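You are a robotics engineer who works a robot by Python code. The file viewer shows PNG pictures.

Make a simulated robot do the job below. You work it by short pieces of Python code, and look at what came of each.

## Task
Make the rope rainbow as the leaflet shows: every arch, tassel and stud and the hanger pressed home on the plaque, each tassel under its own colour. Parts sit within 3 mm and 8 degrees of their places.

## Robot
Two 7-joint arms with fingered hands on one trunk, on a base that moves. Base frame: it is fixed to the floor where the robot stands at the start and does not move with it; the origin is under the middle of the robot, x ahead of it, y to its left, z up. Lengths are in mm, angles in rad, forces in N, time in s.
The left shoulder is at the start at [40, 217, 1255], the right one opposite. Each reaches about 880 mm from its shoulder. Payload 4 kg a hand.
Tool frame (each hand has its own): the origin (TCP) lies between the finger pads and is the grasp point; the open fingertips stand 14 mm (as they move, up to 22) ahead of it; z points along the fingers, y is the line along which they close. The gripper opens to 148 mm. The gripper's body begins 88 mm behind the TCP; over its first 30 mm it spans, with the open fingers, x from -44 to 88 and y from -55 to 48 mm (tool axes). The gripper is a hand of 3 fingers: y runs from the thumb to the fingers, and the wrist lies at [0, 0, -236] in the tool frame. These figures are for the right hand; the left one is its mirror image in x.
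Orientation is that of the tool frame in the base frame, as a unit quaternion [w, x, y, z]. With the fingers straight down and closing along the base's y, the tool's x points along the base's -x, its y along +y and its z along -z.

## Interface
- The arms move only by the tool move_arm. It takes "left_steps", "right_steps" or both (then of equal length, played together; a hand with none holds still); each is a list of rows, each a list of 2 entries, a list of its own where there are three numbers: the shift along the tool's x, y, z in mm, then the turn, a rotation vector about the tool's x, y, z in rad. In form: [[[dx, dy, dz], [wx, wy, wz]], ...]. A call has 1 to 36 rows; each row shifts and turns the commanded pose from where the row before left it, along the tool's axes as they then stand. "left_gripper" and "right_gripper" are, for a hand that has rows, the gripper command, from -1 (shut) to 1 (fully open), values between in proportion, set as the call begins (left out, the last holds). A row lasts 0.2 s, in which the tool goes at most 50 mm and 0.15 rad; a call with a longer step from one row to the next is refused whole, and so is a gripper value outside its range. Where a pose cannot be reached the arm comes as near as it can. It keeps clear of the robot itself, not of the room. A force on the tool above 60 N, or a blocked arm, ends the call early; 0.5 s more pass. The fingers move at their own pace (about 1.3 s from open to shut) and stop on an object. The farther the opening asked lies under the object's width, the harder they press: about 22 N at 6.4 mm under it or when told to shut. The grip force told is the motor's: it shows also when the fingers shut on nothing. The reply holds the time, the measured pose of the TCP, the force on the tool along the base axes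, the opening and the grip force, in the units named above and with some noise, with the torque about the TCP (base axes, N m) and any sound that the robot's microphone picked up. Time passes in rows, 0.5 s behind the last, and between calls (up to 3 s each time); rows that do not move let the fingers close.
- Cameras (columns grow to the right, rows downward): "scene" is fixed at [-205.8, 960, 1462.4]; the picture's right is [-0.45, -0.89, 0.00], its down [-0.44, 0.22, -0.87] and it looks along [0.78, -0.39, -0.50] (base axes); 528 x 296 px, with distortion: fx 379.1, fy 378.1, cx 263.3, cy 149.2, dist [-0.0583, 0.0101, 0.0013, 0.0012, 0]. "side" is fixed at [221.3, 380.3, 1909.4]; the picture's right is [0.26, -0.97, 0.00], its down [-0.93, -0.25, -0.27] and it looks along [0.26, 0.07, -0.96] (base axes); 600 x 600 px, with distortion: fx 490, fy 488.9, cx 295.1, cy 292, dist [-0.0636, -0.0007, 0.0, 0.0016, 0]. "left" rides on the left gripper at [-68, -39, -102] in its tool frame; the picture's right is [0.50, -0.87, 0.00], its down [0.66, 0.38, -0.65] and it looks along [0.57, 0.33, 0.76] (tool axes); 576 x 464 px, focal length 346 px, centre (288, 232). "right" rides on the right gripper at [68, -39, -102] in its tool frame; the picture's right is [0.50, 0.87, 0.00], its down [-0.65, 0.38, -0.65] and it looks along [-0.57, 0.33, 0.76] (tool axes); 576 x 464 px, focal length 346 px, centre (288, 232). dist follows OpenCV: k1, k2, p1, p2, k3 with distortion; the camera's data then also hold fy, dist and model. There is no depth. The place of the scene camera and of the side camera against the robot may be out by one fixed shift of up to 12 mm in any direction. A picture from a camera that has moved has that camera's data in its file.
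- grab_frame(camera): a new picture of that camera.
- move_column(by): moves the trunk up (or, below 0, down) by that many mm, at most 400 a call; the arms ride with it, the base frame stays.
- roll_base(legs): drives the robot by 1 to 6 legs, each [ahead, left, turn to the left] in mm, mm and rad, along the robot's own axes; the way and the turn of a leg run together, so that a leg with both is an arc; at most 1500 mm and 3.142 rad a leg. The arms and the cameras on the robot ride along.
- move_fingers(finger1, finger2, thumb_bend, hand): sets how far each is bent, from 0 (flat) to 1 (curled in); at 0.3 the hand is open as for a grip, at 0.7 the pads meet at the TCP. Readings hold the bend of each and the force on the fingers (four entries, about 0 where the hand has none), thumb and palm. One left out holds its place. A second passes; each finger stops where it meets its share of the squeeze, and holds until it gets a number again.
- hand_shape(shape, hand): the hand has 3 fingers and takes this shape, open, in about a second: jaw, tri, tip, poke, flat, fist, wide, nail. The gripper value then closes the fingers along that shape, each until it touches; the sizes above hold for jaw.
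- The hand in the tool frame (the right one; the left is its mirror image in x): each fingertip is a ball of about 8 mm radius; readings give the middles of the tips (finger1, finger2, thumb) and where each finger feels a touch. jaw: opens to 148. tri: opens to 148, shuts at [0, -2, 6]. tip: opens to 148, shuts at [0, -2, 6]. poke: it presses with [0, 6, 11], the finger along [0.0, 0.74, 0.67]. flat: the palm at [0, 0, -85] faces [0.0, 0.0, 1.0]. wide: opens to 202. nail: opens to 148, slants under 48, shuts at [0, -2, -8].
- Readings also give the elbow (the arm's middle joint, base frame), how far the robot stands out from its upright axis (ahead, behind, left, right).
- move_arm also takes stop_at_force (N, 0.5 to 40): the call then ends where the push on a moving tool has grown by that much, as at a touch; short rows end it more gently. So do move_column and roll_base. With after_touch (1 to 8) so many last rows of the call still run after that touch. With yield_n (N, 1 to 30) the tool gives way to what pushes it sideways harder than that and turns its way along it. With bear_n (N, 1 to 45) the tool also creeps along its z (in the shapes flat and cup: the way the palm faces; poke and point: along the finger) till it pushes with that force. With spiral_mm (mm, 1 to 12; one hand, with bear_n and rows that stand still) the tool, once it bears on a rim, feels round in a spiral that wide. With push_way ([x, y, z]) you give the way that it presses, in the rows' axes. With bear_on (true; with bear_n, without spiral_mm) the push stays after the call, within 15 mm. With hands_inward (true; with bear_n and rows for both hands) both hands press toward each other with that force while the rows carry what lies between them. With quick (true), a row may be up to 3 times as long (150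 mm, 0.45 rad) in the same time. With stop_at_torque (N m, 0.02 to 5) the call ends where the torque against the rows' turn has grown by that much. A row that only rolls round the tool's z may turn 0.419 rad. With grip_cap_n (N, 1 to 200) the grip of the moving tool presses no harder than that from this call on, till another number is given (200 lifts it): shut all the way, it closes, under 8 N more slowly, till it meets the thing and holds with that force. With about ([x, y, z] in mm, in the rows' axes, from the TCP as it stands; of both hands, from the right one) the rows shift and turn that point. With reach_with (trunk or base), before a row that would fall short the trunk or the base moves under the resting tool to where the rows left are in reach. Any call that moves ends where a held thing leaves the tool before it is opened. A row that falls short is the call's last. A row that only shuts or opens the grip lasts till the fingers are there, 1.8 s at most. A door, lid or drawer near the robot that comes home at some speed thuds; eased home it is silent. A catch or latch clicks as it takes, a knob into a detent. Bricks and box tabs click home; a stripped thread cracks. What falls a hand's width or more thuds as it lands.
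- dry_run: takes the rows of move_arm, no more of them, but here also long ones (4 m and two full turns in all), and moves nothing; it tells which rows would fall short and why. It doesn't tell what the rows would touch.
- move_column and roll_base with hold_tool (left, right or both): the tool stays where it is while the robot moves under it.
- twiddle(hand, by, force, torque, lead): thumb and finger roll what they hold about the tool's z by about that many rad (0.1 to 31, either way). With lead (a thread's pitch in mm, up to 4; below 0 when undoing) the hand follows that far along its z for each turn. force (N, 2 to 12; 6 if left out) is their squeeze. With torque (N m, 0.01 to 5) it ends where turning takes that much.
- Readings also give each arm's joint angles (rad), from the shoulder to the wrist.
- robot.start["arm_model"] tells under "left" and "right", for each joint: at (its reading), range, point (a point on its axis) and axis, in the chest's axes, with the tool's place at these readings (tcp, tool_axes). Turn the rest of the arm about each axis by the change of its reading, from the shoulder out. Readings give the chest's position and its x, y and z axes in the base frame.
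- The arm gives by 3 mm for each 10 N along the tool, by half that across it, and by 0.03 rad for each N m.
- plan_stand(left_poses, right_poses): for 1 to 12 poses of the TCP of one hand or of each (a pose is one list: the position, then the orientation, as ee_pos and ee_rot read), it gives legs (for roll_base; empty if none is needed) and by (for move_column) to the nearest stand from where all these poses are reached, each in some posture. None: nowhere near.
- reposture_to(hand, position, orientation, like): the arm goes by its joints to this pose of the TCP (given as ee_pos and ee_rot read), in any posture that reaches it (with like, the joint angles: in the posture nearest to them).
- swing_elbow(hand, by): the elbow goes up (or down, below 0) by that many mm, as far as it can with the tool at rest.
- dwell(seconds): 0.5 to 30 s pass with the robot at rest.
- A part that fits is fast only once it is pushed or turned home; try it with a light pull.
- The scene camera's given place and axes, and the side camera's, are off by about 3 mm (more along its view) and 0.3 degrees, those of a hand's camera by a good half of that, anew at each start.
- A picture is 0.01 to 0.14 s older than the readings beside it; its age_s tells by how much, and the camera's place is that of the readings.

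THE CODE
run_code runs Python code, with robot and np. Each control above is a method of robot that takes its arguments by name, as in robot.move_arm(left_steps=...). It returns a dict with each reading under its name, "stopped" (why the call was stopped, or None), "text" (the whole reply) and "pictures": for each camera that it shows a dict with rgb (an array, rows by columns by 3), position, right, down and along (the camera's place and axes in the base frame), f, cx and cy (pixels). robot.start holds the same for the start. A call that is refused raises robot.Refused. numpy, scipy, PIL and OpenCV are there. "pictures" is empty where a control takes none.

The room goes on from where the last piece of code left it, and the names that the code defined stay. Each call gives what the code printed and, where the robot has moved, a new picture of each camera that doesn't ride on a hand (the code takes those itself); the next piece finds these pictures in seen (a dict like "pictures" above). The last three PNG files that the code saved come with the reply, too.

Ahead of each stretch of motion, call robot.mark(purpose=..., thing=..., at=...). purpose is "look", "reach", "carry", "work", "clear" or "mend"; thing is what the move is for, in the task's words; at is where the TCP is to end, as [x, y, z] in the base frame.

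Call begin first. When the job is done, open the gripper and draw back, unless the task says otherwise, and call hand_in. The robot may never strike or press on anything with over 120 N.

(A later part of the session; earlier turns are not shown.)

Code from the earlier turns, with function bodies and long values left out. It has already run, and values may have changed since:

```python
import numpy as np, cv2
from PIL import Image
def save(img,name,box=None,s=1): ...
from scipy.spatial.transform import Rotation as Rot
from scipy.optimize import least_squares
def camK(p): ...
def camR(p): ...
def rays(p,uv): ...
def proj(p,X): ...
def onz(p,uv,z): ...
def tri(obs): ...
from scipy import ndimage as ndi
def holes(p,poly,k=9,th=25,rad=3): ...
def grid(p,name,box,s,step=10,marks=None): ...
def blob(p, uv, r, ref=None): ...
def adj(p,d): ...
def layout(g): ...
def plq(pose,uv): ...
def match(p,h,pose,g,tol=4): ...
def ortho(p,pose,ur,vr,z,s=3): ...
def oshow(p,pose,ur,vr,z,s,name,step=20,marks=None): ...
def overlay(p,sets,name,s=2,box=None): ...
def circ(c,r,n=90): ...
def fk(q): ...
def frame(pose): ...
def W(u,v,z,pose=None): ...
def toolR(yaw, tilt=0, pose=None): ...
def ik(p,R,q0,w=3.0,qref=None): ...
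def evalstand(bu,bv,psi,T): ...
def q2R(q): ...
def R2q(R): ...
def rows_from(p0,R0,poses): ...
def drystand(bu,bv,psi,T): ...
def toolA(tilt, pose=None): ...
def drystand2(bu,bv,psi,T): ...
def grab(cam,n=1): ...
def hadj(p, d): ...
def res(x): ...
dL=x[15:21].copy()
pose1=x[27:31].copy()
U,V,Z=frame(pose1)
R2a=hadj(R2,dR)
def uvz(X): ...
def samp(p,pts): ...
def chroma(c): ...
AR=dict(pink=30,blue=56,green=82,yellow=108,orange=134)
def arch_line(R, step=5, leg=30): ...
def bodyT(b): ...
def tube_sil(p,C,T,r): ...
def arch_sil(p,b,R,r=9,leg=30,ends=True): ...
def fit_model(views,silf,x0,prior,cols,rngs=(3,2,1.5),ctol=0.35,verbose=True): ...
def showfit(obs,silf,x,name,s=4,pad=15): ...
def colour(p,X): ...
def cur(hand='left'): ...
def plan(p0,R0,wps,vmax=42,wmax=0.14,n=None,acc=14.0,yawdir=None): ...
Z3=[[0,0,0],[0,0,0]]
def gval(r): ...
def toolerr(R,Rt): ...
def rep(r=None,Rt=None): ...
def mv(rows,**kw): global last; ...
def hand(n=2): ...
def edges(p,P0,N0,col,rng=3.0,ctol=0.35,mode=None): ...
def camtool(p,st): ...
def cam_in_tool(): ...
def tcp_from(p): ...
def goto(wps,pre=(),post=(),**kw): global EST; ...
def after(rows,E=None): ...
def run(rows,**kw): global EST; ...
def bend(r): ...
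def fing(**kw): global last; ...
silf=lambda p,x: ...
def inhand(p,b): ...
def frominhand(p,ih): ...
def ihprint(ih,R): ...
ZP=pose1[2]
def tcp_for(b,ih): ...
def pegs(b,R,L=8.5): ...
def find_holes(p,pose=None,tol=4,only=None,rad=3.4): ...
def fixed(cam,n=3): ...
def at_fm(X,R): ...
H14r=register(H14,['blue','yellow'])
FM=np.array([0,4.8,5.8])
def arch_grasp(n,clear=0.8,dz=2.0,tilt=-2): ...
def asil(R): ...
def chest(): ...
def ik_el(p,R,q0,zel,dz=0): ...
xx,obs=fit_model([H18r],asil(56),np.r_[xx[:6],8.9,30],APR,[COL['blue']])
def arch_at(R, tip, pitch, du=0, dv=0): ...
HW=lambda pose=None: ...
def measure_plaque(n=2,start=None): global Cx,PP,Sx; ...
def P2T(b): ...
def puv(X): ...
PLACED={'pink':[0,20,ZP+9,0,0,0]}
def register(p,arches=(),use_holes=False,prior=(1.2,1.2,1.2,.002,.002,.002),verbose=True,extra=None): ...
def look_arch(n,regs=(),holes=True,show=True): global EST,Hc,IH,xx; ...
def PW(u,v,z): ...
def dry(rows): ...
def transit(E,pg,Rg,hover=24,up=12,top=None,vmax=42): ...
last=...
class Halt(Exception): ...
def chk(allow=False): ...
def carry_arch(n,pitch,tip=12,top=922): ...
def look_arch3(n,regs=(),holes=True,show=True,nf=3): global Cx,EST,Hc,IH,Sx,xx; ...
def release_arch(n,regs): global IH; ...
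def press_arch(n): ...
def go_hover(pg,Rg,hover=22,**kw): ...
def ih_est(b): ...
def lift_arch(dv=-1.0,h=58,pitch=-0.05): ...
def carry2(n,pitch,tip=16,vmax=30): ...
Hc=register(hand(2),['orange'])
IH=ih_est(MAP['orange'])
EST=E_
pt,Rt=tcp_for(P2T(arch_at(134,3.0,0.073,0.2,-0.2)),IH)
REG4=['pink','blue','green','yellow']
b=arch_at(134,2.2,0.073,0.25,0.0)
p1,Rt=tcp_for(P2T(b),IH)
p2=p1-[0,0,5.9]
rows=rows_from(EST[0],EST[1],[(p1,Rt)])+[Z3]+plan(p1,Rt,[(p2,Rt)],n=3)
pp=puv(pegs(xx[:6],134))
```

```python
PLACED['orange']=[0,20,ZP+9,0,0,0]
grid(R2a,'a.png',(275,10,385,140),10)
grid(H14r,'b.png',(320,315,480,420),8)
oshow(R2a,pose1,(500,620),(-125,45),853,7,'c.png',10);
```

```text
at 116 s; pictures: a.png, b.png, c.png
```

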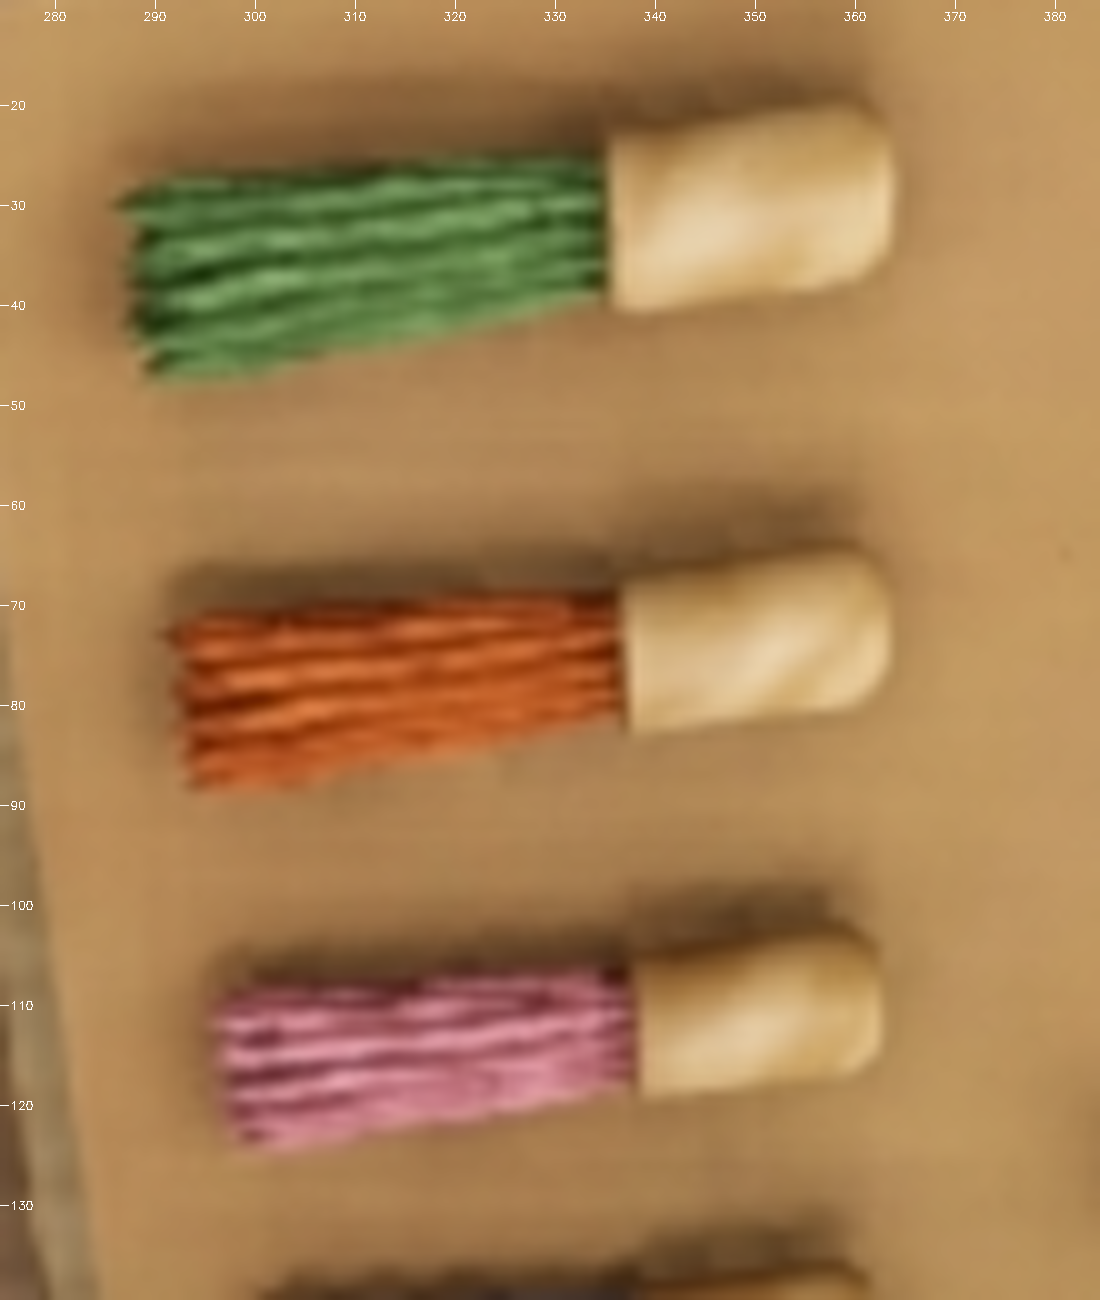

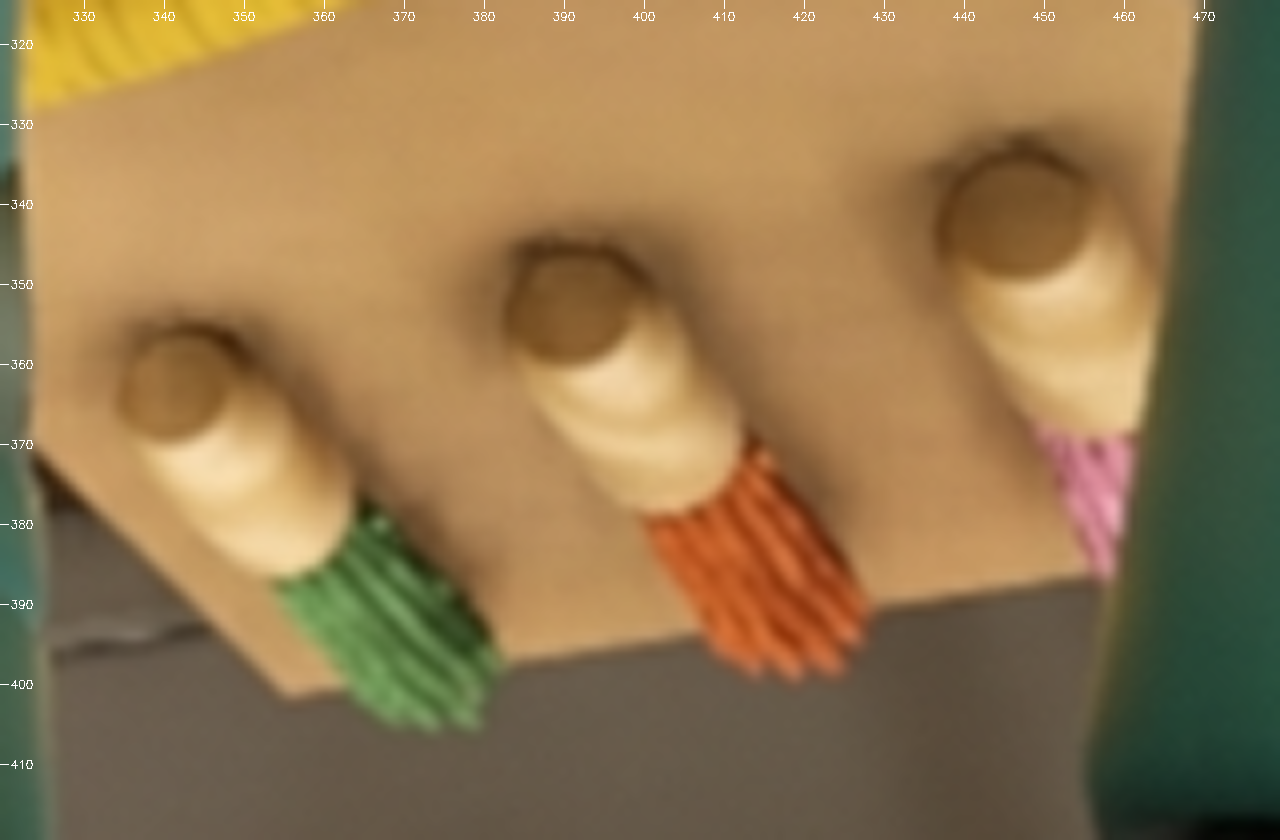

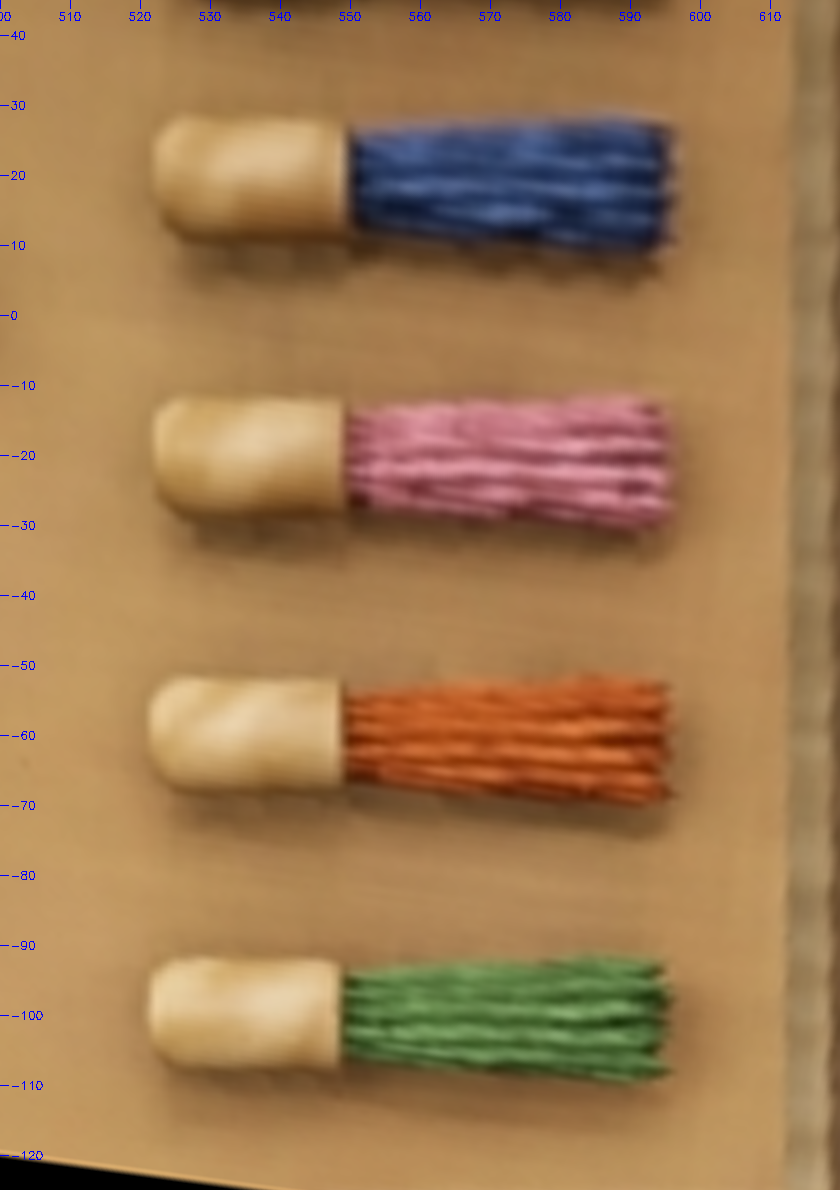

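```python
TV=dict(pinkL=140,pinkR=-20,blueL=260,blueR=20,greenL=100,greenR=-100,yellowL=220,yellowR=60,orangeL=180,orangeR=-60)
TU=523.0; ZB=853.0
def tas_grasp(n,front=None):
    side=n[-1]; tilt=7.5 if side=='L' else -10.5
    R=toolR(270,tilt); f=np.array([TU,TV[n],ZB]) if front is None else np.array(front)
    # bead axis in the tool frame: lower finger side 0.7 mm above the bead's middle
    zt=5.8+0.7+16.8*np.tan(np.radians(tilt)) if side=='L' else 5.3+0.9+19*np.tan(np.radians(-tilt))
    return W(f[0]+16,f[1],f[2])-R@[0,-12,zt],R
for n in('pinkL','pinkR'):
    pg,Rg=tas_grasp(n); print(n,uvz(pg),uvz(pg+Rg@FM),uvz(pg+Rg@[0,-31,5.5]),uvz(pg+Rg@[0,-24,5.5]))
def tas_place_nom(n,h):
    pg,Rg=tas_grasp(n); ih=(Rg.T@(W(TU+14,TV[n],ZB)-pg),Rg.T@bodyT([0,0,0,0,0,np.pi/2])[1])
    u=AR[n[:-1]]*(-1 if n[-1]=='L' else 1)
    return tcp_for(P2T(np.array([u,-29,ZP+8+h,0,0,0.])),ih)
poses=[(EST[0]+[0,0,30],EST[1])]
for n in('pinkL','pinkR','blueL'):
    pg,Rg=tas_grasp(n); pt,Rt=tas_place_nom(n,5); mid=(W(270,60,912),toolR(225))
    poses+=[(pg+[0,0,45],Rg),(pg,Rg),(pg+[0,0,45],Rg),mid,(pt+[0,0,40],Rt),(pt,Rt),(pt+[0,0,40],Rt),mid]
print(dry(rows_from(EST[0],EST[1],poses)))
poses=[(EST[0]+[0,0,30],EST[1])]
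for n in('greenR','orangeL','orangeR'):
    pg,Rg=tas_grasp(n); pt,Rt=tas_place_nom(n,5)
    poses+=[mid,(pg+[0,0,45],Rg),(pg,Rg),(pg+[0,0,45],Rg),mid,(pt+[0,0,40],Rt),(pt,Rt),(pt+[0,0,40],Rt)]
print(dry(rows_from(EST[0],EST[1],poses)))
```

```text
pinkL [539.    126.966 860.071] [539.    122.964 853.694] [539.    158.418 858.664] [539.    151.478 857.751]
pinkR [539.    -30.027 864.745] [539.    -35.804 859.917] [539.     -0.549 853.688] [539.     -7.432 854.964]
Traceback (most recent call last):
  File "code81", line 20, in <module>
    print(dry(rows_from(EST[0],EST[1],poses)))
          ~~~^^^^^^^^^^^^^^^^^^^^^^^^^^^^^^^^
  File "code52", line 5, in dry
    t=robot.dry_run(left_steps=rows)['text'].split('\n')[0]; return t
      ~~~~~~~~~~~~~^^^^^^^^^^^^^^^^^
Refused: row 22 goes too far
at 116 s; pictures: scene, side
```

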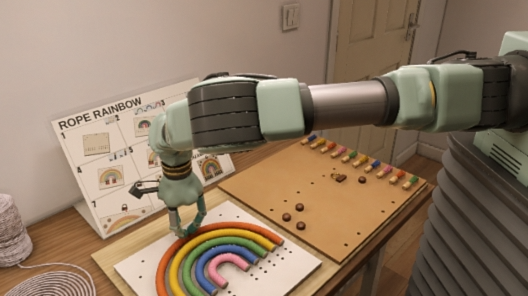

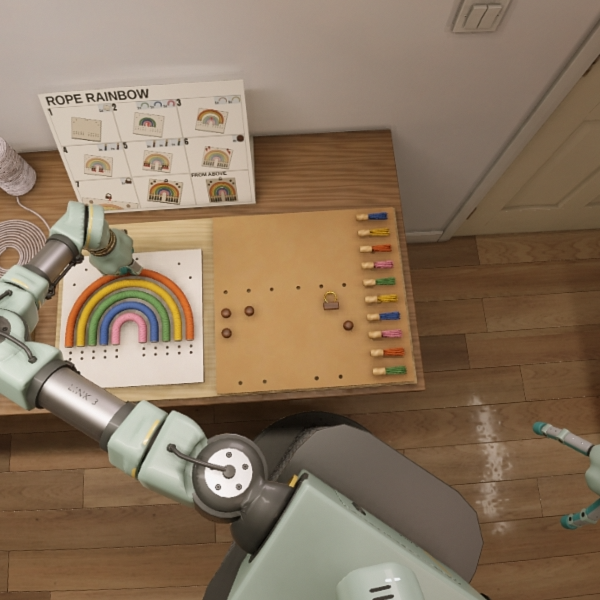

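```python
def tas_grasp(n,front=None):
    side=n[-1]; tilt=6.0 if side=='L' else -8.0
    R=toolR(270,tilt); f=np.array([TU,TV[n],ZB]) if front is None else np.array(front)
    zt=5.8+0.5+16.8*np.tan(np.radians(tilt)) if side=='L' else 5.5+0.5+19*np.tan(np.radians(-tilt))
    return W(f[0]+16,f[1],f[2])-R@[0,-12,zt],R
mid=(W(270,60,912),toolR(225))
for grp in(('pinkL','pinkR'),('blueL','blueR'),('greenR','orangeL'),('orangeR','yellowR')):
    poses=[(EST[0]+[0,0,30],EST[1])]
    for n in grp:
        pg,Rg=tas_grasp(n); pt,Rt=tas_place_nom(n,5)
        poses+=[mid,(pg+[0,0,45],Rg),(pg,Rg),(pg+[0,0,45],Rg),mid,(pt+[0,0,40],Rt),(pt,Rt),(pt+[0,0,40],Rt)]
    print(grp,dry(rows_from(EST[0],EST[1],poses)))
```

```text
('pinkL', 'pinkR') every row is in reach
('blueL', 'blueR') every row is in reach
('greenR', 'orangeL') every row is in reach
('orangeR', 'yellowR') every row is in reach
at 116 s; pictures: scene, side
```

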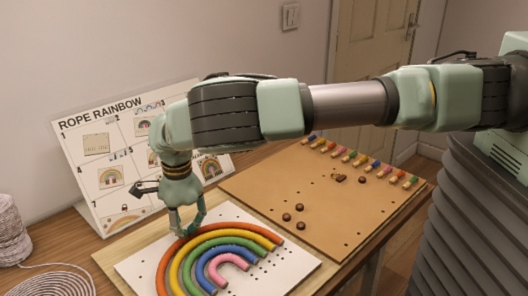

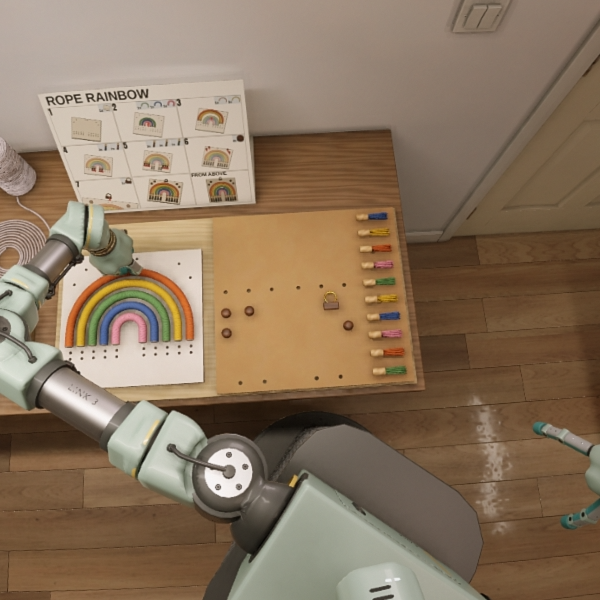

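```python
def run(rows,**kw):
    global EST
    r=mv(rows,**kw); E=after(rows)
    if r['stopped'] and 'row\'s line' in r['stopped'] and all(np.linalg.norm(b)<1e-3 for a,b in rows): EST=[cur()[0],E[1]]
    else: EST=list(cur()) if (r['stopped'] or 'bear_n' in kw) else E
    return r
def go_hover(pg,Rg,hover=22,via=None,**kw):
    for k in range(3):
        p0,R0=EST; ph=pg-hover*Rg[:,2]; u0=uvz(p0); ug=uvz(ph); up=12 if k==0 else 1
        top=max(u0[2]+up+8,ug[2]+12,900); pts=[u0[:2]]+([np.array(via,float)] if via is not None else [])+[ug[:2]]
        d0=pts[1]-pts[0]; L0=np.linalg.norm(d0); d1=pts[-1]-pts[-2]; L1=np.linalg.norm(d1)
        xy=[pts[0]+d0/L0*min(30,L0/4)]+pts[1:-1]+[pts[-1]-d1/L1*min(40,L1/4)]
        s=np.cumsum([np.linalg.norm(b-a) for a,b in zip([pts[0]]+xy,xy+[pts[-1]])]); rv=Rot.from_matrix(R0.T@Rg).as_rotvec()
        wps=[(p0+[0,0,up],R0)]+[(W(*a,top),R0@Rot.from_rotvec(rv*si/s[-1]).as_matrix()) for a,si in zip(xy,s)]+[(ph,Rg)]
        rows=plan(p0,R0,wps,vmax=44); E=after(rows)
        t=dry(rows+plan(E[0],E[1],[(pg,Rg)],vmax=10))
        if not t.startswith('every'): raise Halt(t)
        run(rows,**kw)
        if last['stopped'] and 'left the tool' in last['stopped']: print('  (early stop)',uvz(EST[0])); continue
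        break
    chk(); rep(Rt=Rg)
pg,Rg=tas_grasp('pinkL')
robot.mark(purpose='reach',thing='pink tassel',at=pg.round().tolist())
fing(thumb_bend=0.577); rep()
go_hover(pg,Rg)
HT=hand(3)
def tas_pts(b,rf=6.0):
    t,Rm=bodyT(b); a=np.linspace(0,2*np.pi,24,endpoint=False); c=np.c_[np.cos(a),0*a,np.sin(a)]
    return np.r_[c*rf+[0,14,0],c*8+[0,10,0],c*8+[0,-14,0]]@Rm.T+t
overlay(HT,[(tas_pts([TU+14,v,ZB,0,0,np.pi/2]),(0,255,255)) for v in TV.values()],'a.png',2.3)
```

```text
t 117.2 stop None uvz [ -0.49 163.89 878.7 ] F [-1.2 -0.   3.3] M [-0.02 -0.02  0.  ] gap 22.3 grip 1.8 
    left_mean force: [-0.43, 0.29, 3.27]
    left_bend: [0.7, 0.7, 0.57]
    left_finger forces: [1.4, 1.8, 0.0, 0.0, 0.0, 0.0]
    left_fingertips: [[-8.2, 5.6, 6.0], [6.7, 4.9, 6.2], [0.1, -32.4, 5.7]]
    left_touch: [[-4.4, 6.1, 12.8], [4.2, 6.1, 13.9], -]
    left_joint angles: [1.267, 1.773, -1.791, 1.51, -1.806, 1.227, 0.0]
  (early stop) [  0.794 162.078 884.2  ]
t 121.5 stop None uvz [540.01 123.26 881.4 ] F [-0.4 -0.9  0.6] M [-0.01 -0.01  0.03] gap 23.3 grip 0.1 rot [-0.001  0.    -0.001]
    left_bend: [0.69, 0.69, 0.57]
    left_finger forces: [0.0, 0.0, 0.0, 0.1, 0.0, 0.1]
    left_fingertips: [[-8.2, 5.6, 6.0], [9.1, 4.9, 5.4], [0.1, -32.4, 5.7]]
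    left_joint angles: [1.33, 0.705, -1.606, 1.693, -2.402, 1.696, 1.162]
    left joints allow a turn about the tool's z of: [4.363, -2.094]
at 122 s; pictures: scene, side, a.png
```

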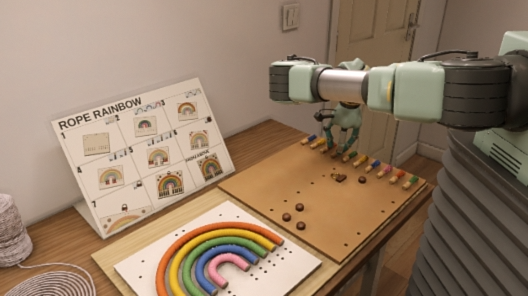

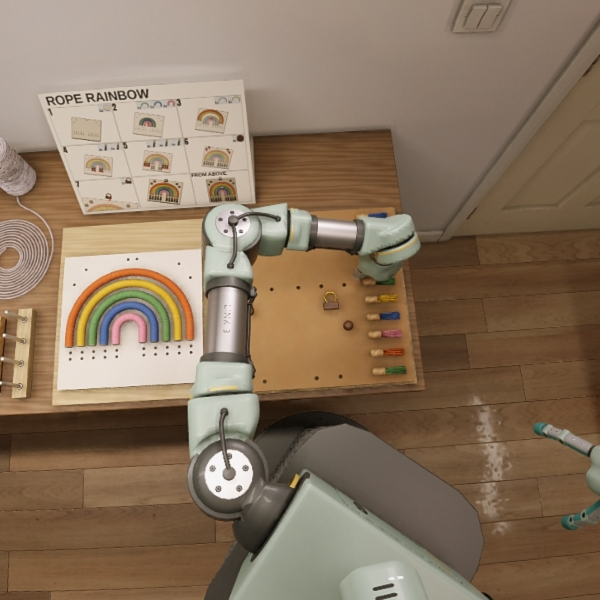

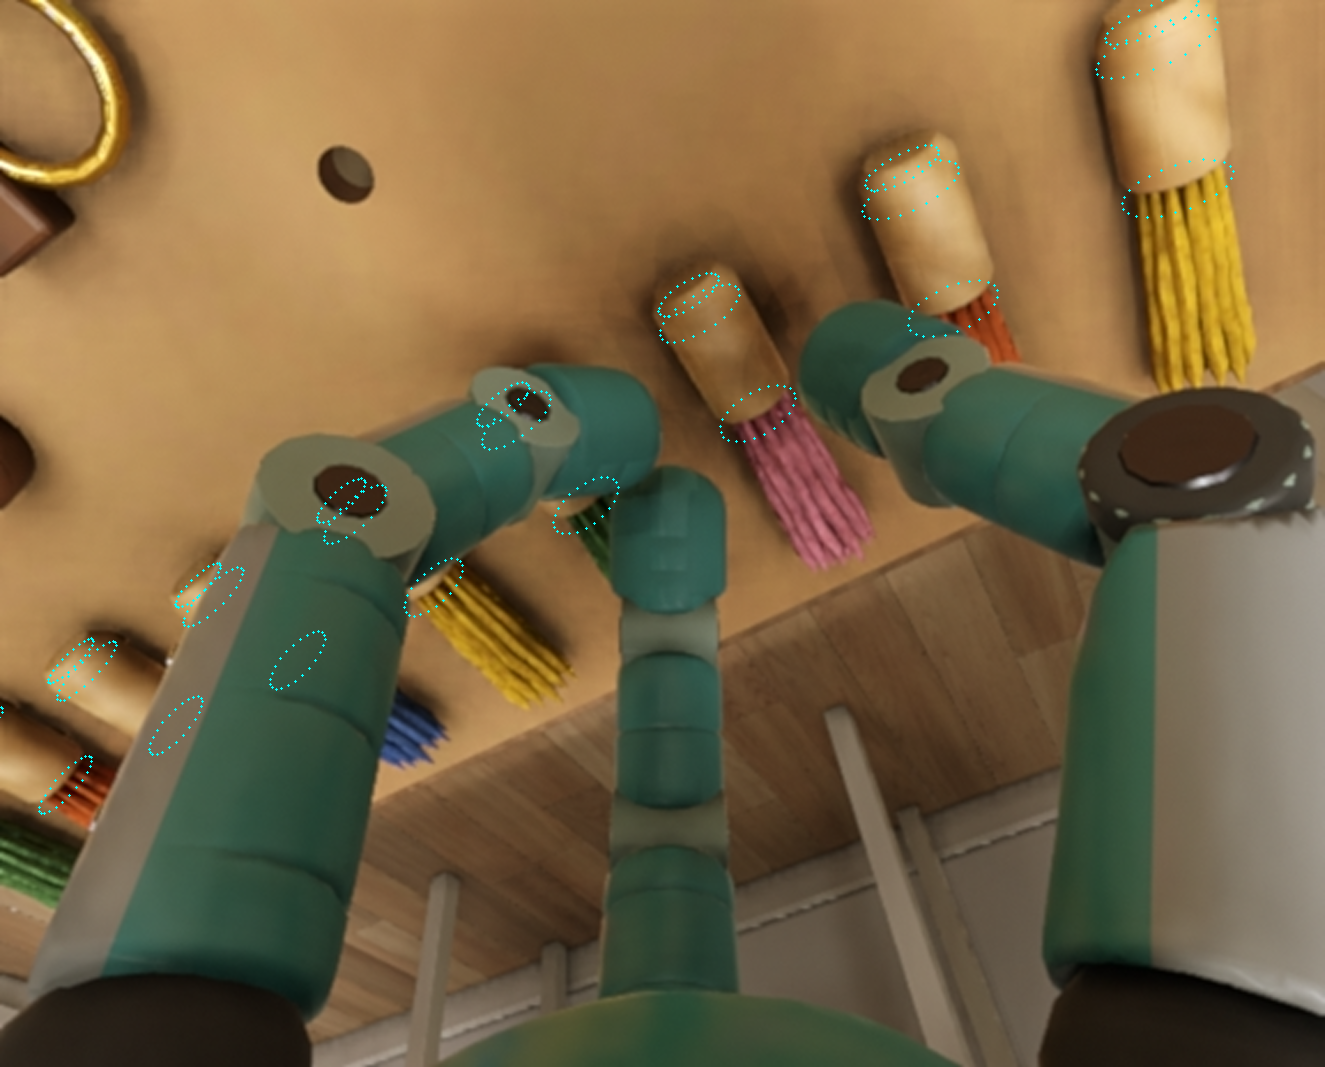

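```python
grid(HT,'a.png',(265,40,460,260),6)
for z in(844,845,846): print(uvz(onz(HT,[[150,75.5]],z)))
```

```text
[[478.654 100.724 844.   ]]
[[478.59  101.083 845.   ]]
[[478.525 101.441 846.   ]]
at 122 s; pictures: a.png
```

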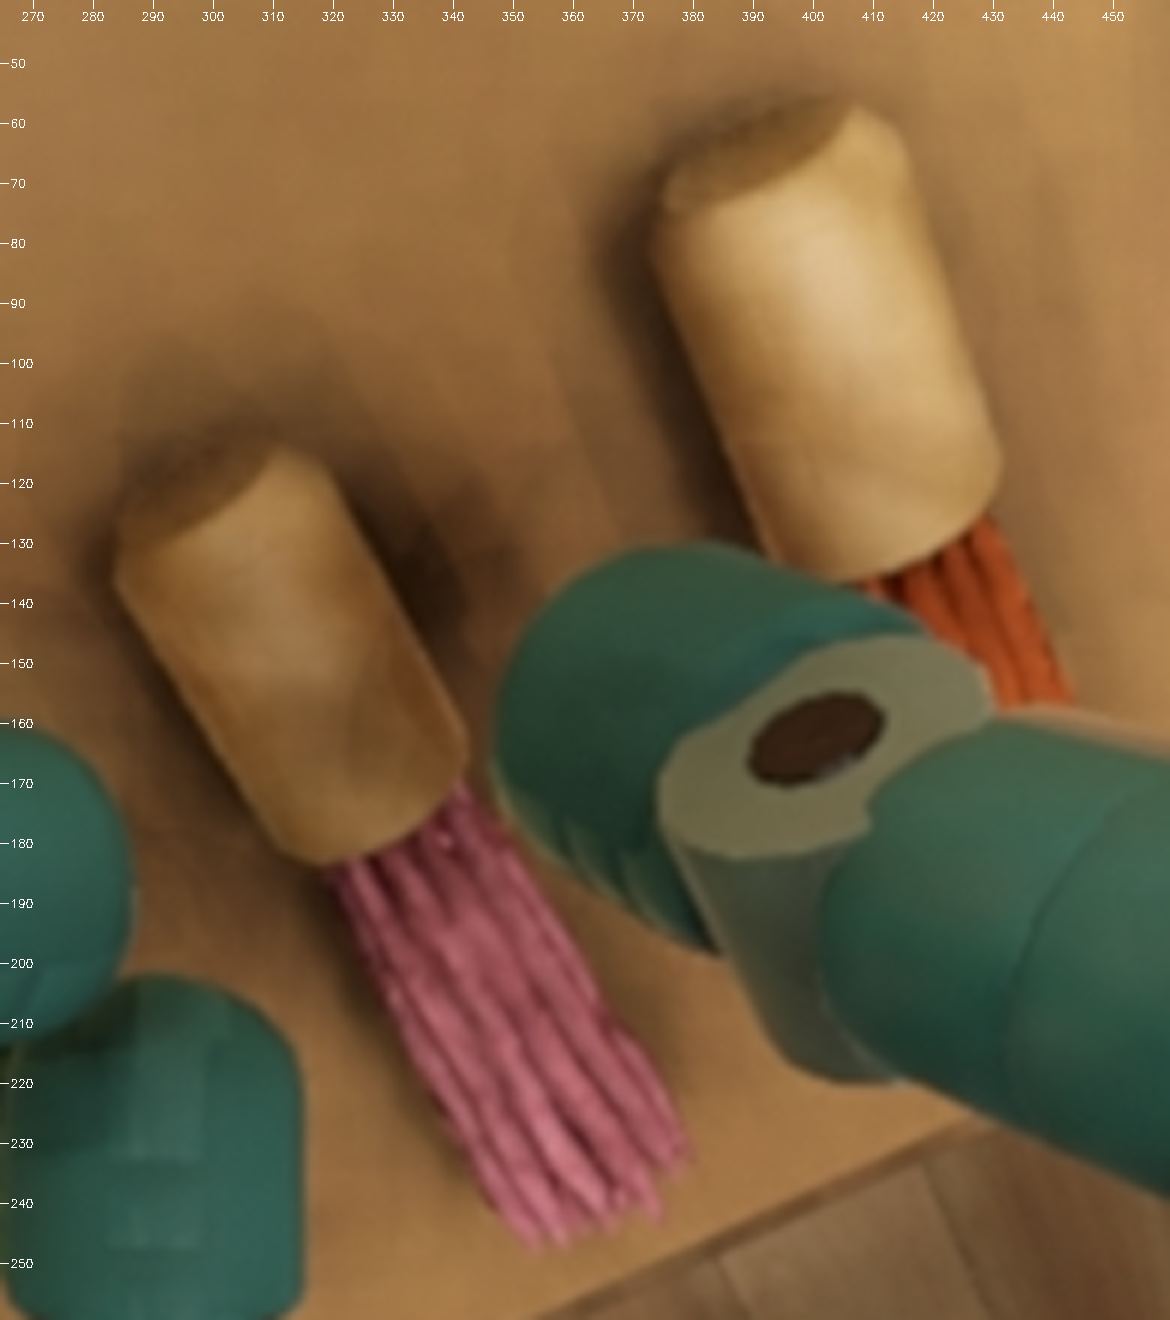

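```python
def is_finger(c): return (c[...,1]>c[...,0]+6)&(c[...,2]>c[...,0]-2)&(c[...,1]>c[...,2]-6)&(c[...,1]<c[...,2]+40)
def gedges(p,P0,N0,rng,gmin=0.8):
    ts=np.arange(-rng-3,rng+3.01,0.25); pts=P0[:,None]+N0[:,None]*ts[None,:,None]; Tn=np.c_[-N0[:,1],N0[:,0]]
    c=sum(samp(p,pts+k*Tn[:,None]) for k in(-1.5,-0.5,0.5,1.5))/4
    d1=ndi.gaussian_filter1d(c,2.5,axis=1,order=1); d2=ndi.gaussian_filter1d(c,10,axis=1,order=1)
    g=np.linalg.norm(d1,axis=2); gs=np.linalg.norm(d1-d2,axis=2); fg=is_finger(c)
    off=np.zeros(len(P0)); ok=np.zeros(len(P0),bool); H,Wd=p['rgb'].shape[:2]
    for i in range(len(P0)):
        if not(4<P0[i,0]<Wd-5 and 4<P0[i,1]<H-5): continue
        best=None
        for k in range(12,len(ts)-12):
            if g[i,k]>=g[i,k-1] and g[i,k]>g[i,k+1] and g[i,k]>gmin and not fg[i,k-10:k+11].any():
                sc=gs[i,k]/(1+(ts[k]/rng)**2)
                if best is None or sc>best[0]: best=(sc,k)
        if best:
            k=best[1]; a,b,cc=g[i,k-1:k+2]; off[i]=ts[k]+0.25*0.5*(a-cc)/(a-2*b+cc); ok[i]=True
    return off,ok
BS=dict(rf=6.0,r=8.0,ch=4.0,yf=14.0,yr=-14.0,rr=8.0)
def bead_sil(p,b,S=None,strands=False):
    S=S or BS; t,Rm=bodyT(b); ax=Rm[:,1]
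    ys=np.linspace(S['yr']+2.5,S['yf']-S['ch']-1.5,8); X,T,C=tube_sil(p,t+ys[:,None]*ax,np.tile(ax,(8,1)),S['r'])
    d=Rm.T@(p['position']-t); ph=np.arctan2(d[2],d[0])+np.linspace(-1.0,1.0,8); c=np.c_[np.cos(ph),0*ph,np.sin(ph)]; tc=np.c_[-np.sin(ph),0*ph,np.cos(ph)]@Rm.T
    for y,r,sg in((S['yr'],S['rr'],1),(S['yf'],S['rf'],-1)):
        Xe=t+(c*r+[0,y,0])@Rm.T; X=np.r_[X,Xe]; T=np.r_[T,tc]; C=np.r_[C,Xe+sg*3*ax]
    return X,T,C
def normals(p,X,T,C):
    P0=proj(p,X); tt=proj(p,X+0.2*T)-P0; tt/=np.linalg.norm(tt,axis=1,keepdims=True)+1e-9
    N=np.c_[-tt[:,1],tt[:,0]]; N*=np.sign(((P0-proj(p,C))*N).sum(1))[:,None]; return P0,N
def gfit(p,model,x0,prior,rngs=(6,4,2.5,2),extra=None,sig=0.5):
    # model(x) -> (camera, X, T, C)
    x=np.array(x0,float); x0=x.copy(); prior=np.array(prior,float)
    for rng in rngs:
        q,X,T,C=model(x); P0,N=normals(q,X,T,C); off,ok=gedges(p,P0,N,rng); E=(P0+N*off[:,None])[ok]; Nn=N[ok]
        sc=max(1,rng/2.5)
        def f(x):
            q,X,T,C=model(x); r=((proj(q,X[ok])-E)*Nn).sum(1)/sig
            return r if extra is None else np.r_[r,extra(x)]
        def ff(x):
            r=f(x)/sc; return np.r_[sc*np.sign(r)*np.sqrt(np.log1p(r*r)),(x-x0)/prior]
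        s=least_squares(ff,x,x_scale=prior); x=s.x
    sd=np.sqrt(np.diag(np.linalg.inv(s.jac.T@s.jac)))
    return x,sd,dict(n=int(ok.sum()),med=float(np.median(np.abs(f(x))).round(2)),E=E,P=proj(model(x)[0],model(x)[1]))
def showg(p,info,name,box=None,s=6,more=None):
    if box is None:
        lo=np.clip(info['P'].min(0)-25,0,None).astype(int); hi=np.minimum(info['P'].max(0)+25,[576,464]).astype(int); box=(lo[0],lo[1],hi[0],hi[1]); s=min(8,1100/max(hi-lo))
    a=cv2.resize(p['rgb'][box[1]:box[3],box[0]:box[2]],None,fx=s,fy=s,interpolation=cv2.INTER_CUBIC).copy()
    for pts,col in[(info['P'],(0,255,255)),(info['E'],(255,0,0))]+(more or []):
        for m in pts:
            if np.abs(m).max()<3000: cv2.circle(a,(int(round((m[0]-box[0]+0.5)*s-0.5)),int(round((m[1]-box[1]+0.5)*s-0.5))),2,col,-1)
    Image.fromarray(a).save(name)
B3=np.c_[U,V,Z]
def cadj(p,x): return adj(p,np.r_[B3@x[:3],B3@x[3:6]])
def model(x):
    q=cadj(HT,x[:6]); S=dict(BS,rf=x[6],r=x[7],yf=x[8],yr=-x[8],rr=x[9])
    parts=[bead_sil(q,[x[10],v,ZB,0,0,np.pi/2],S) for v in(140,180,220,-20)]
    return (q,)+tuple(np.concatenate([a[i] for a in parts]) for i in range(3))
hole_res=lambda x:(proj(cadj(HT,x[:6]),W(480.5,100,845))[0]-[150,75.5])/0.4
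x_,sd,info=gfit(HT,model,[2,-1,0,0,0,0,6,8,14,8,537],[1.5,1.5,1.5,.002,.002,.002,1,.5,1,1,2],extra=hole_res); print(x_,sd,info['n'],info['med'],sep='\n')
showg(HT,info,'a.png',(260,0,560,260),4.5)
```

```text
[  1.886  -0.819   0.97    0.001  -0.     -0.001   5.613   7.976  13.373   7.612 536.031]
[0.296 0.145 0.145 0.001 0.002 0.001 0.351 0.03  0.144 0.311 0.199]
111
0.38
at 122 s; pictures: a.png
```

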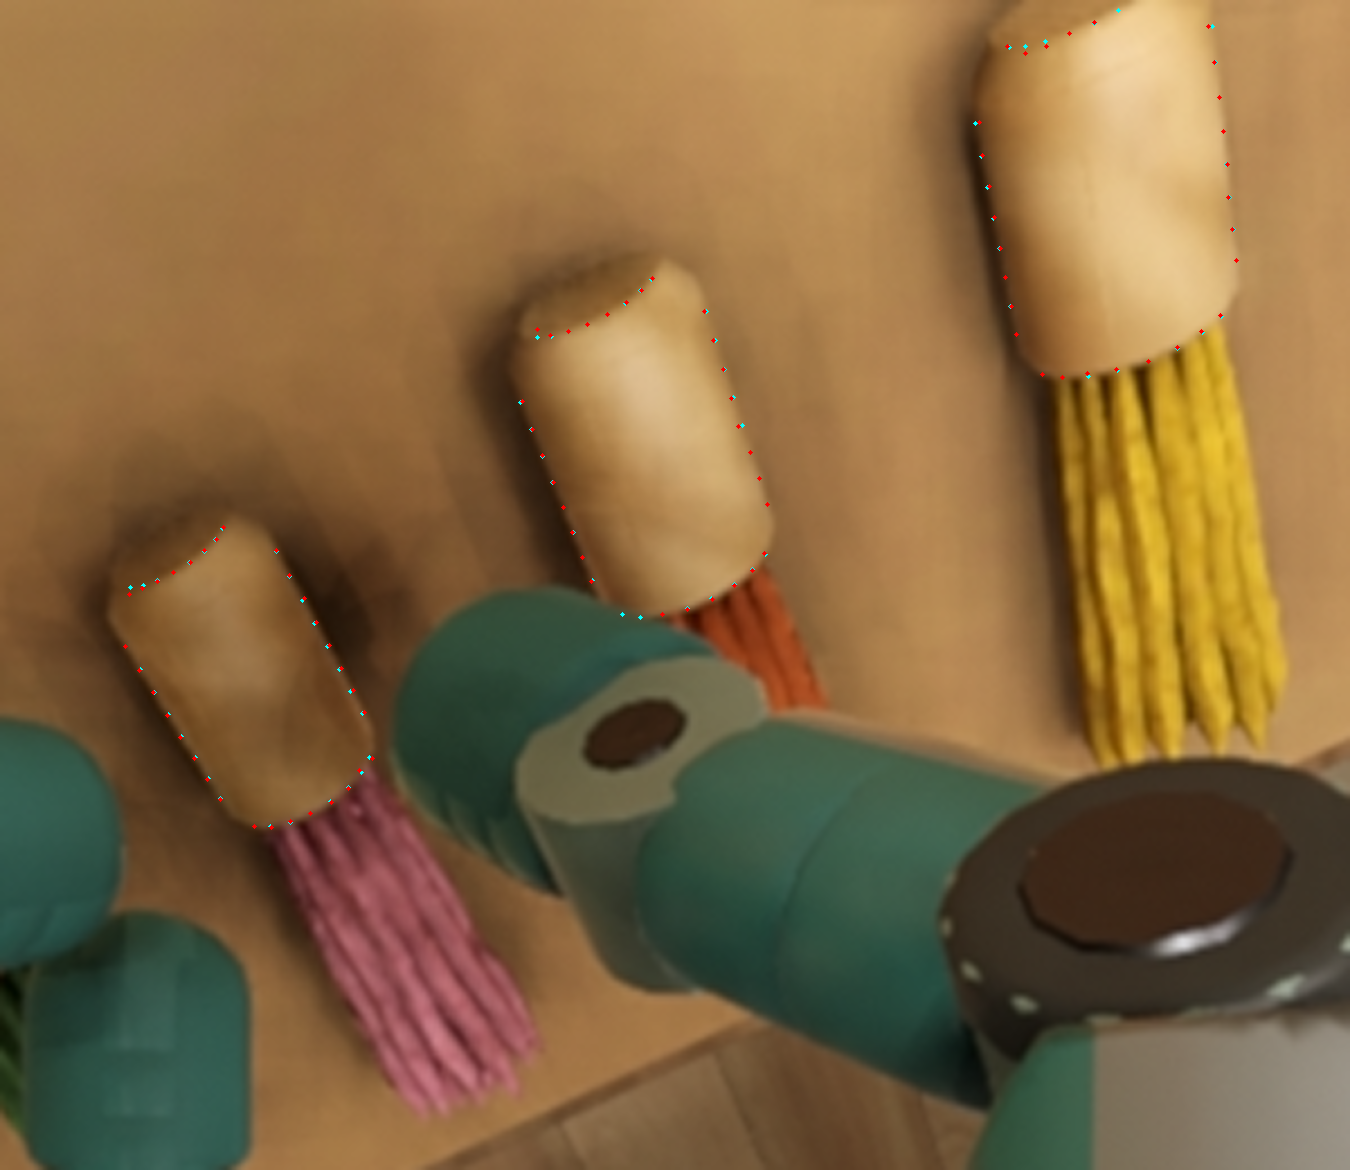

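```python
BS.update(rf=5.7,r=8.0,yf=13.4,yr=-13.4,rr=7.65); TC=536.0; TU=TC-14.5
ONCARD=set(TV)
def reg_beads(p,n,show=None,pr=1.5):
    vs=[v for k,v in TV.items() if k in ONCARD and -1<=v-TV[n]<=81]+[v for k,v in TV.items() if k in ONCARD and -165<=v-TV[n]<=-115]
    def model(x):
        q=cadj(p,x); parts=[bead_sil(q,[TC,v,ZB,0,0,np.pi/2]) for v in vs]
        return (q,)+tuple(np.concatenate([a[i] for a in parts]) for i in range(3))
    hs_=[W(*h,845) for h in CARDHOLES]; found=[]
    for X in hs_:
        c=(X-p['position'])@camR(p).T
        if c[2]<30: continue
        q=proj(p,X)[0]; rad=4.35*p['f']/c[2]
        if not(rad+12<q[0]<564-rad and rad+12<q[1]<452-rad): continue
        b=card_hole(p,X)
        if b is not None: found.append((X,b))
    ex=(lambda x:np.concatenate([(proj(cadj(p,x),X)[0]-b)/0.4 for X,b in found])) if found else None
    x,sd,info=gfit(p,model,np.zeros(6),[pr,pr,pr,.002,.002,.002],extra=ex); q=cadj(p,x)
    print('beads',vs,'holes',len(found),'n',info['n'],'med',info['med'],'d',x.round(3),'sd',sd[:3].round(2),'tcp',uvz(tcp_from(q)[0]).round(2),'est',uvz(EST[0]).round(2))
    if show: showg(p,info,show)
    return q
def card_hole(p,X,rad=4.35):
    a=np.linspace(0,2*np.pi,24,endpoint=False); c=np.cos(a)[:,None]*U+np.sin(a)[:,None]*V; tn=-np.sin(a)[:,None]*U+np.cos(a)[:,None]*V
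    def model(x):
        Xc=X+x[0]*U+x[1]*V; return p,Xc+rad*c,tn,np.tile(Xc,(24,1))
    x,sd,info=gfit(p,model,[0,0],[3,3],rngs=(7,4,2))
    if info['n']<20 or info['med']>1.2: return None
    Xc=X+x[0]*U+x[1]*V; ins=samp(p,proj(p,Xc+2.0*c)).mean(); out=samp(p,proj(p,Xc+6.5*c)).mean()
    return proj(p,Xc)[0] if ins<0.8*out else None
CARDHOLES=[(346.5+s*r,100) for s in(-1,1) for r in(30,82,134)]+[(346.5+s*r,-105) for s in(-1,1) for r in(56,108)]
HTr=reg_beads(HT,'pinkL')
def blend(q,g=0.75):
    global EST
    p,R=tcp_from(q); EST=[EST[0]+g*(p-EST[0]),R]
blend(HTr,0.85); pg,Rg=tas_grasp('pinkL'); print(uvz(pg))
goto([(pg-12*Rg[:,2],Rg),(pg,Rg)],vmax=10,stop_at_force=4); rep(Rt=Rg)
HT2=hand(2); HT2r=reg_beads(HT2,'pinkL','a.png')
```

```text
beads [140, 220, 180, -20, 20] holes 1 n 120 med 0.39 d [ 1.774 -0.81   0.975  0.001 -0.001 -0.001] sd [0.24 0.14 0.14] tcp [539.33 123.49 882.35] est [539.   124.92 881.65]
[537.5   127.223 859.767]
t 123.7 stop None uvz [538.22 128.53 857.8 ] F [-0.4 -0.2  0.9] M [-0.01 -0.04 -0.01] gap 22.8 grip 0.0 rot [-0.001  0.    -0.001]
    left_bend: [0.69, 0.69, 0.57]
    left_finger forces: [0.1, 0.0, 0.1, 0.1, 0.0, 0.1]
    left_fingertips: [[-8.5, 5.4, 5.5], [9.1, 4.9, 5.4], [0.1, -32.4, 5.7]]
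    left_joint angles: [1.286, 0.698, -1.607, 1.653, -2.414, 1.651, 1.159]
    left joints allow a turn about the tool's z of: [4.538, -2.094]
beads [140, 220, 180, -20, 20] holes 1 n 111 med 0.36 d [ 0.475 -0.459 -0.094  0.001 -0.    -0.   ] sd [0.19 0.11 0.12] tcp [537.82 127.65 859.66] est [537.5  127.22 859.77]
at 124 s; pictures: scene, side, a.png
```

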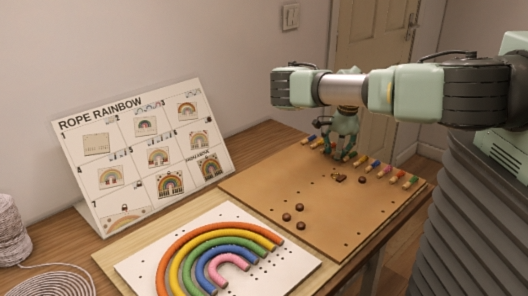

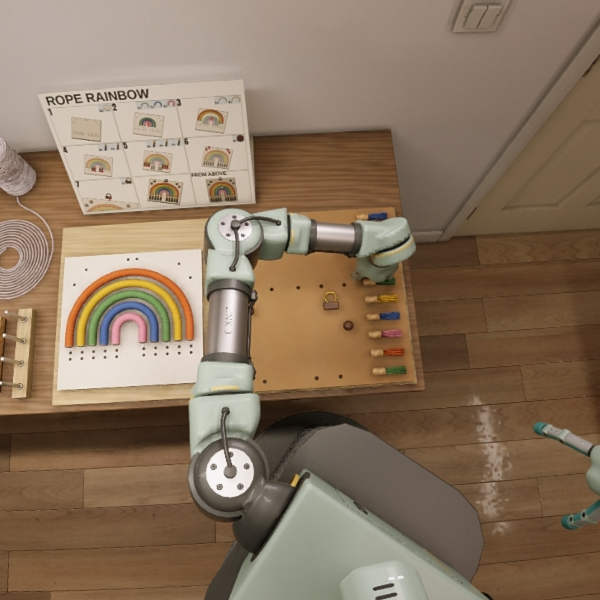

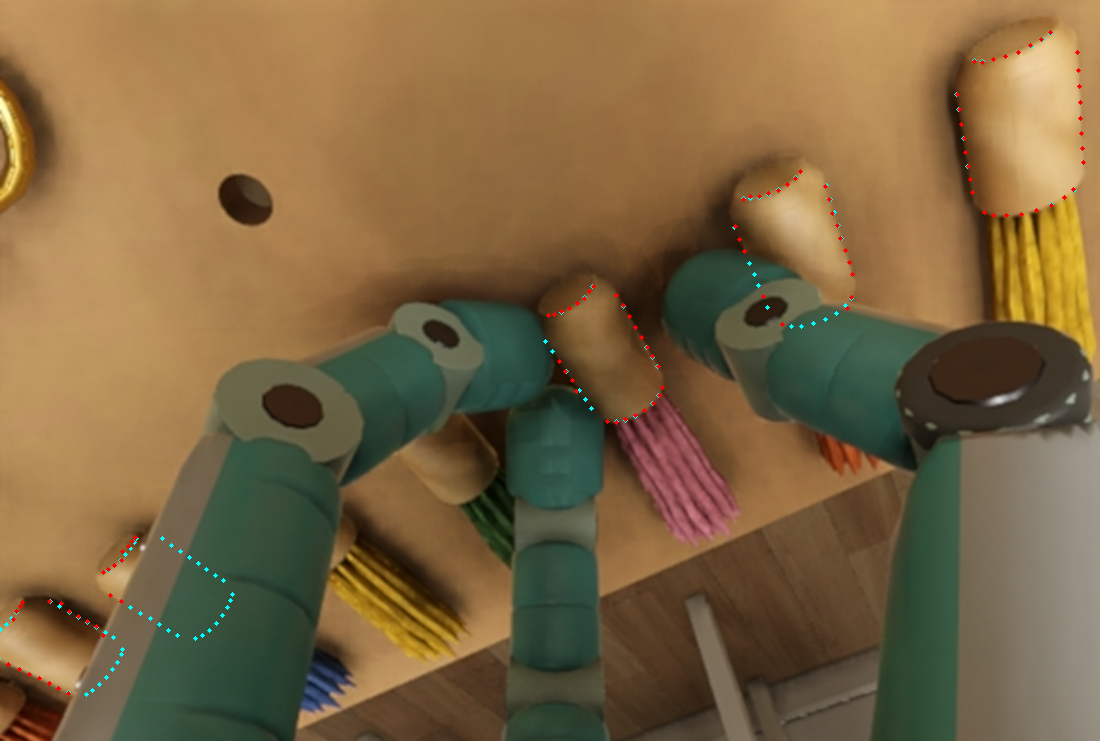

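```python
import inspect
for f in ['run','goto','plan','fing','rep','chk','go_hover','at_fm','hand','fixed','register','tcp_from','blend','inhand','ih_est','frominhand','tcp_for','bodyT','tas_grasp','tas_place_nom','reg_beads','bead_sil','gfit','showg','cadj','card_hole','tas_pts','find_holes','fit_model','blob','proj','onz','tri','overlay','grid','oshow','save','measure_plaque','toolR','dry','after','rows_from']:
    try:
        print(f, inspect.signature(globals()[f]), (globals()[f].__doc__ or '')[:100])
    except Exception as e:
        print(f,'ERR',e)
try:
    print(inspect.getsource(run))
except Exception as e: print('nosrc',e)
print(last['text'])
p=hand('HT3')
save(p['rgb'],'a.png') if False else None
print(p.keys())
```

```text
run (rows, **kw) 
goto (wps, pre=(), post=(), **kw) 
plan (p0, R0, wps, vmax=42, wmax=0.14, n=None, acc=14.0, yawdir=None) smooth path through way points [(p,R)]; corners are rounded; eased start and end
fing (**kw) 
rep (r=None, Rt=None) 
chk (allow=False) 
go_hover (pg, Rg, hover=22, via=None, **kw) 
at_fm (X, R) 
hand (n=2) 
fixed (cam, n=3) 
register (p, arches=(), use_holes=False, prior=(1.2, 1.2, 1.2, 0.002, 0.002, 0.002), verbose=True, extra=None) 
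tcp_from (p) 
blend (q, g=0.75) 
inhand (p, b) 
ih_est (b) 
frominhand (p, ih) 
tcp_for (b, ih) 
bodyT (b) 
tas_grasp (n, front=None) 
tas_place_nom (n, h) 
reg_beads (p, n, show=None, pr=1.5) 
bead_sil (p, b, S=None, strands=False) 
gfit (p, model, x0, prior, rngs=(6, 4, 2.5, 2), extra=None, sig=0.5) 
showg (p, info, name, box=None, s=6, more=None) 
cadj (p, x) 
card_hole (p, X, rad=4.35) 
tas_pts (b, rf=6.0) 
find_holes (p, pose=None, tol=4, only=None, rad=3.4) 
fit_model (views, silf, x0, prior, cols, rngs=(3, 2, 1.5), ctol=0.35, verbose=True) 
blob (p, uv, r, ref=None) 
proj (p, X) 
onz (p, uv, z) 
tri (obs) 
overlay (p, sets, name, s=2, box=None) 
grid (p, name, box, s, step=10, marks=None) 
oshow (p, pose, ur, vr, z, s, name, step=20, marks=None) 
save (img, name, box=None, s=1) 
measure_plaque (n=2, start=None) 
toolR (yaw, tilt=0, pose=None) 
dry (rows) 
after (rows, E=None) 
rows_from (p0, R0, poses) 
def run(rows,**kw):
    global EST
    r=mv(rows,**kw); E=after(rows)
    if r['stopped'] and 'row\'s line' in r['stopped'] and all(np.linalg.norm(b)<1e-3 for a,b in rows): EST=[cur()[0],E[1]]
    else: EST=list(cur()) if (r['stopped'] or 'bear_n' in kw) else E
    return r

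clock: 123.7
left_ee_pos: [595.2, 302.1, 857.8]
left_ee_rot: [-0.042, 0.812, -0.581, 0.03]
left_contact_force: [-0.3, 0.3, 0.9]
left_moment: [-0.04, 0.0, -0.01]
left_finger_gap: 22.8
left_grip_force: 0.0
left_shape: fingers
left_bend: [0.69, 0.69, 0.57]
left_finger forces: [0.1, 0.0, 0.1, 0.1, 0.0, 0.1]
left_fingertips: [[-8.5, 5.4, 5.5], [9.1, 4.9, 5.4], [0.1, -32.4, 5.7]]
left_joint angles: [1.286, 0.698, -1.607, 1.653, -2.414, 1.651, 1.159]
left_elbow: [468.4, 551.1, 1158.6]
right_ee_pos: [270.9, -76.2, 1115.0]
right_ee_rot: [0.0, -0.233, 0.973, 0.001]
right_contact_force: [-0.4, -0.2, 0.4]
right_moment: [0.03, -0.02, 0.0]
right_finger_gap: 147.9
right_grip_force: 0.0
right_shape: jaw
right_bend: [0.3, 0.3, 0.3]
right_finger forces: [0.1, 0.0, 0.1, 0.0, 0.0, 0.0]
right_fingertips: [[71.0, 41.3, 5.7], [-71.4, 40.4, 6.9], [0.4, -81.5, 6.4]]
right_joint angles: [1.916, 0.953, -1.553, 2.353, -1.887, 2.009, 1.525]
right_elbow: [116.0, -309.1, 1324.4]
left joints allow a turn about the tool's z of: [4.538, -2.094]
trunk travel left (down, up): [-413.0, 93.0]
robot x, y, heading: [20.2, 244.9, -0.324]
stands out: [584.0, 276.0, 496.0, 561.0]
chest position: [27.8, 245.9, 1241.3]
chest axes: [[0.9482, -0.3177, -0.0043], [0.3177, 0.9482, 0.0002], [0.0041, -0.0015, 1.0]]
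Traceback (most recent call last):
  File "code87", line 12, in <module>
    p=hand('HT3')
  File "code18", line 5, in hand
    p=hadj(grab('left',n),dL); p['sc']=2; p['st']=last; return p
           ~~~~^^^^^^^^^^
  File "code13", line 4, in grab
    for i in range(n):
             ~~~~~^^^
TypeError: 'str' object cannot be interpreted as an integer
at 124 s; pictures: none, as the robot has not moved
```

```python
print(BS, CARDHOLES, FM, dL)
p=hand(2); save(p['rgb'],'a.png',s=2)
save(fixed('side',2)['rgb'],'b.png',s=2)
```

```text
{'rf': 5.7, 'r': 8.0, 'ch': 4.0, 'yf': 13.4, 'yr': -13.4, 'rr': 7.65} [(316.5, 100), (264.5, 100), (212.5, 100), (376.5, 100), (428.5, 100), (480.5, 100), (290.5, -105), (238.5, -105), (402.5, -105), (454.5, -105)] [0.  4.8 5.8] [-0.404  0.327 -1.571 -0.002 -0.    -0.003]
at 124 s; pictures: a.png, b.png
```

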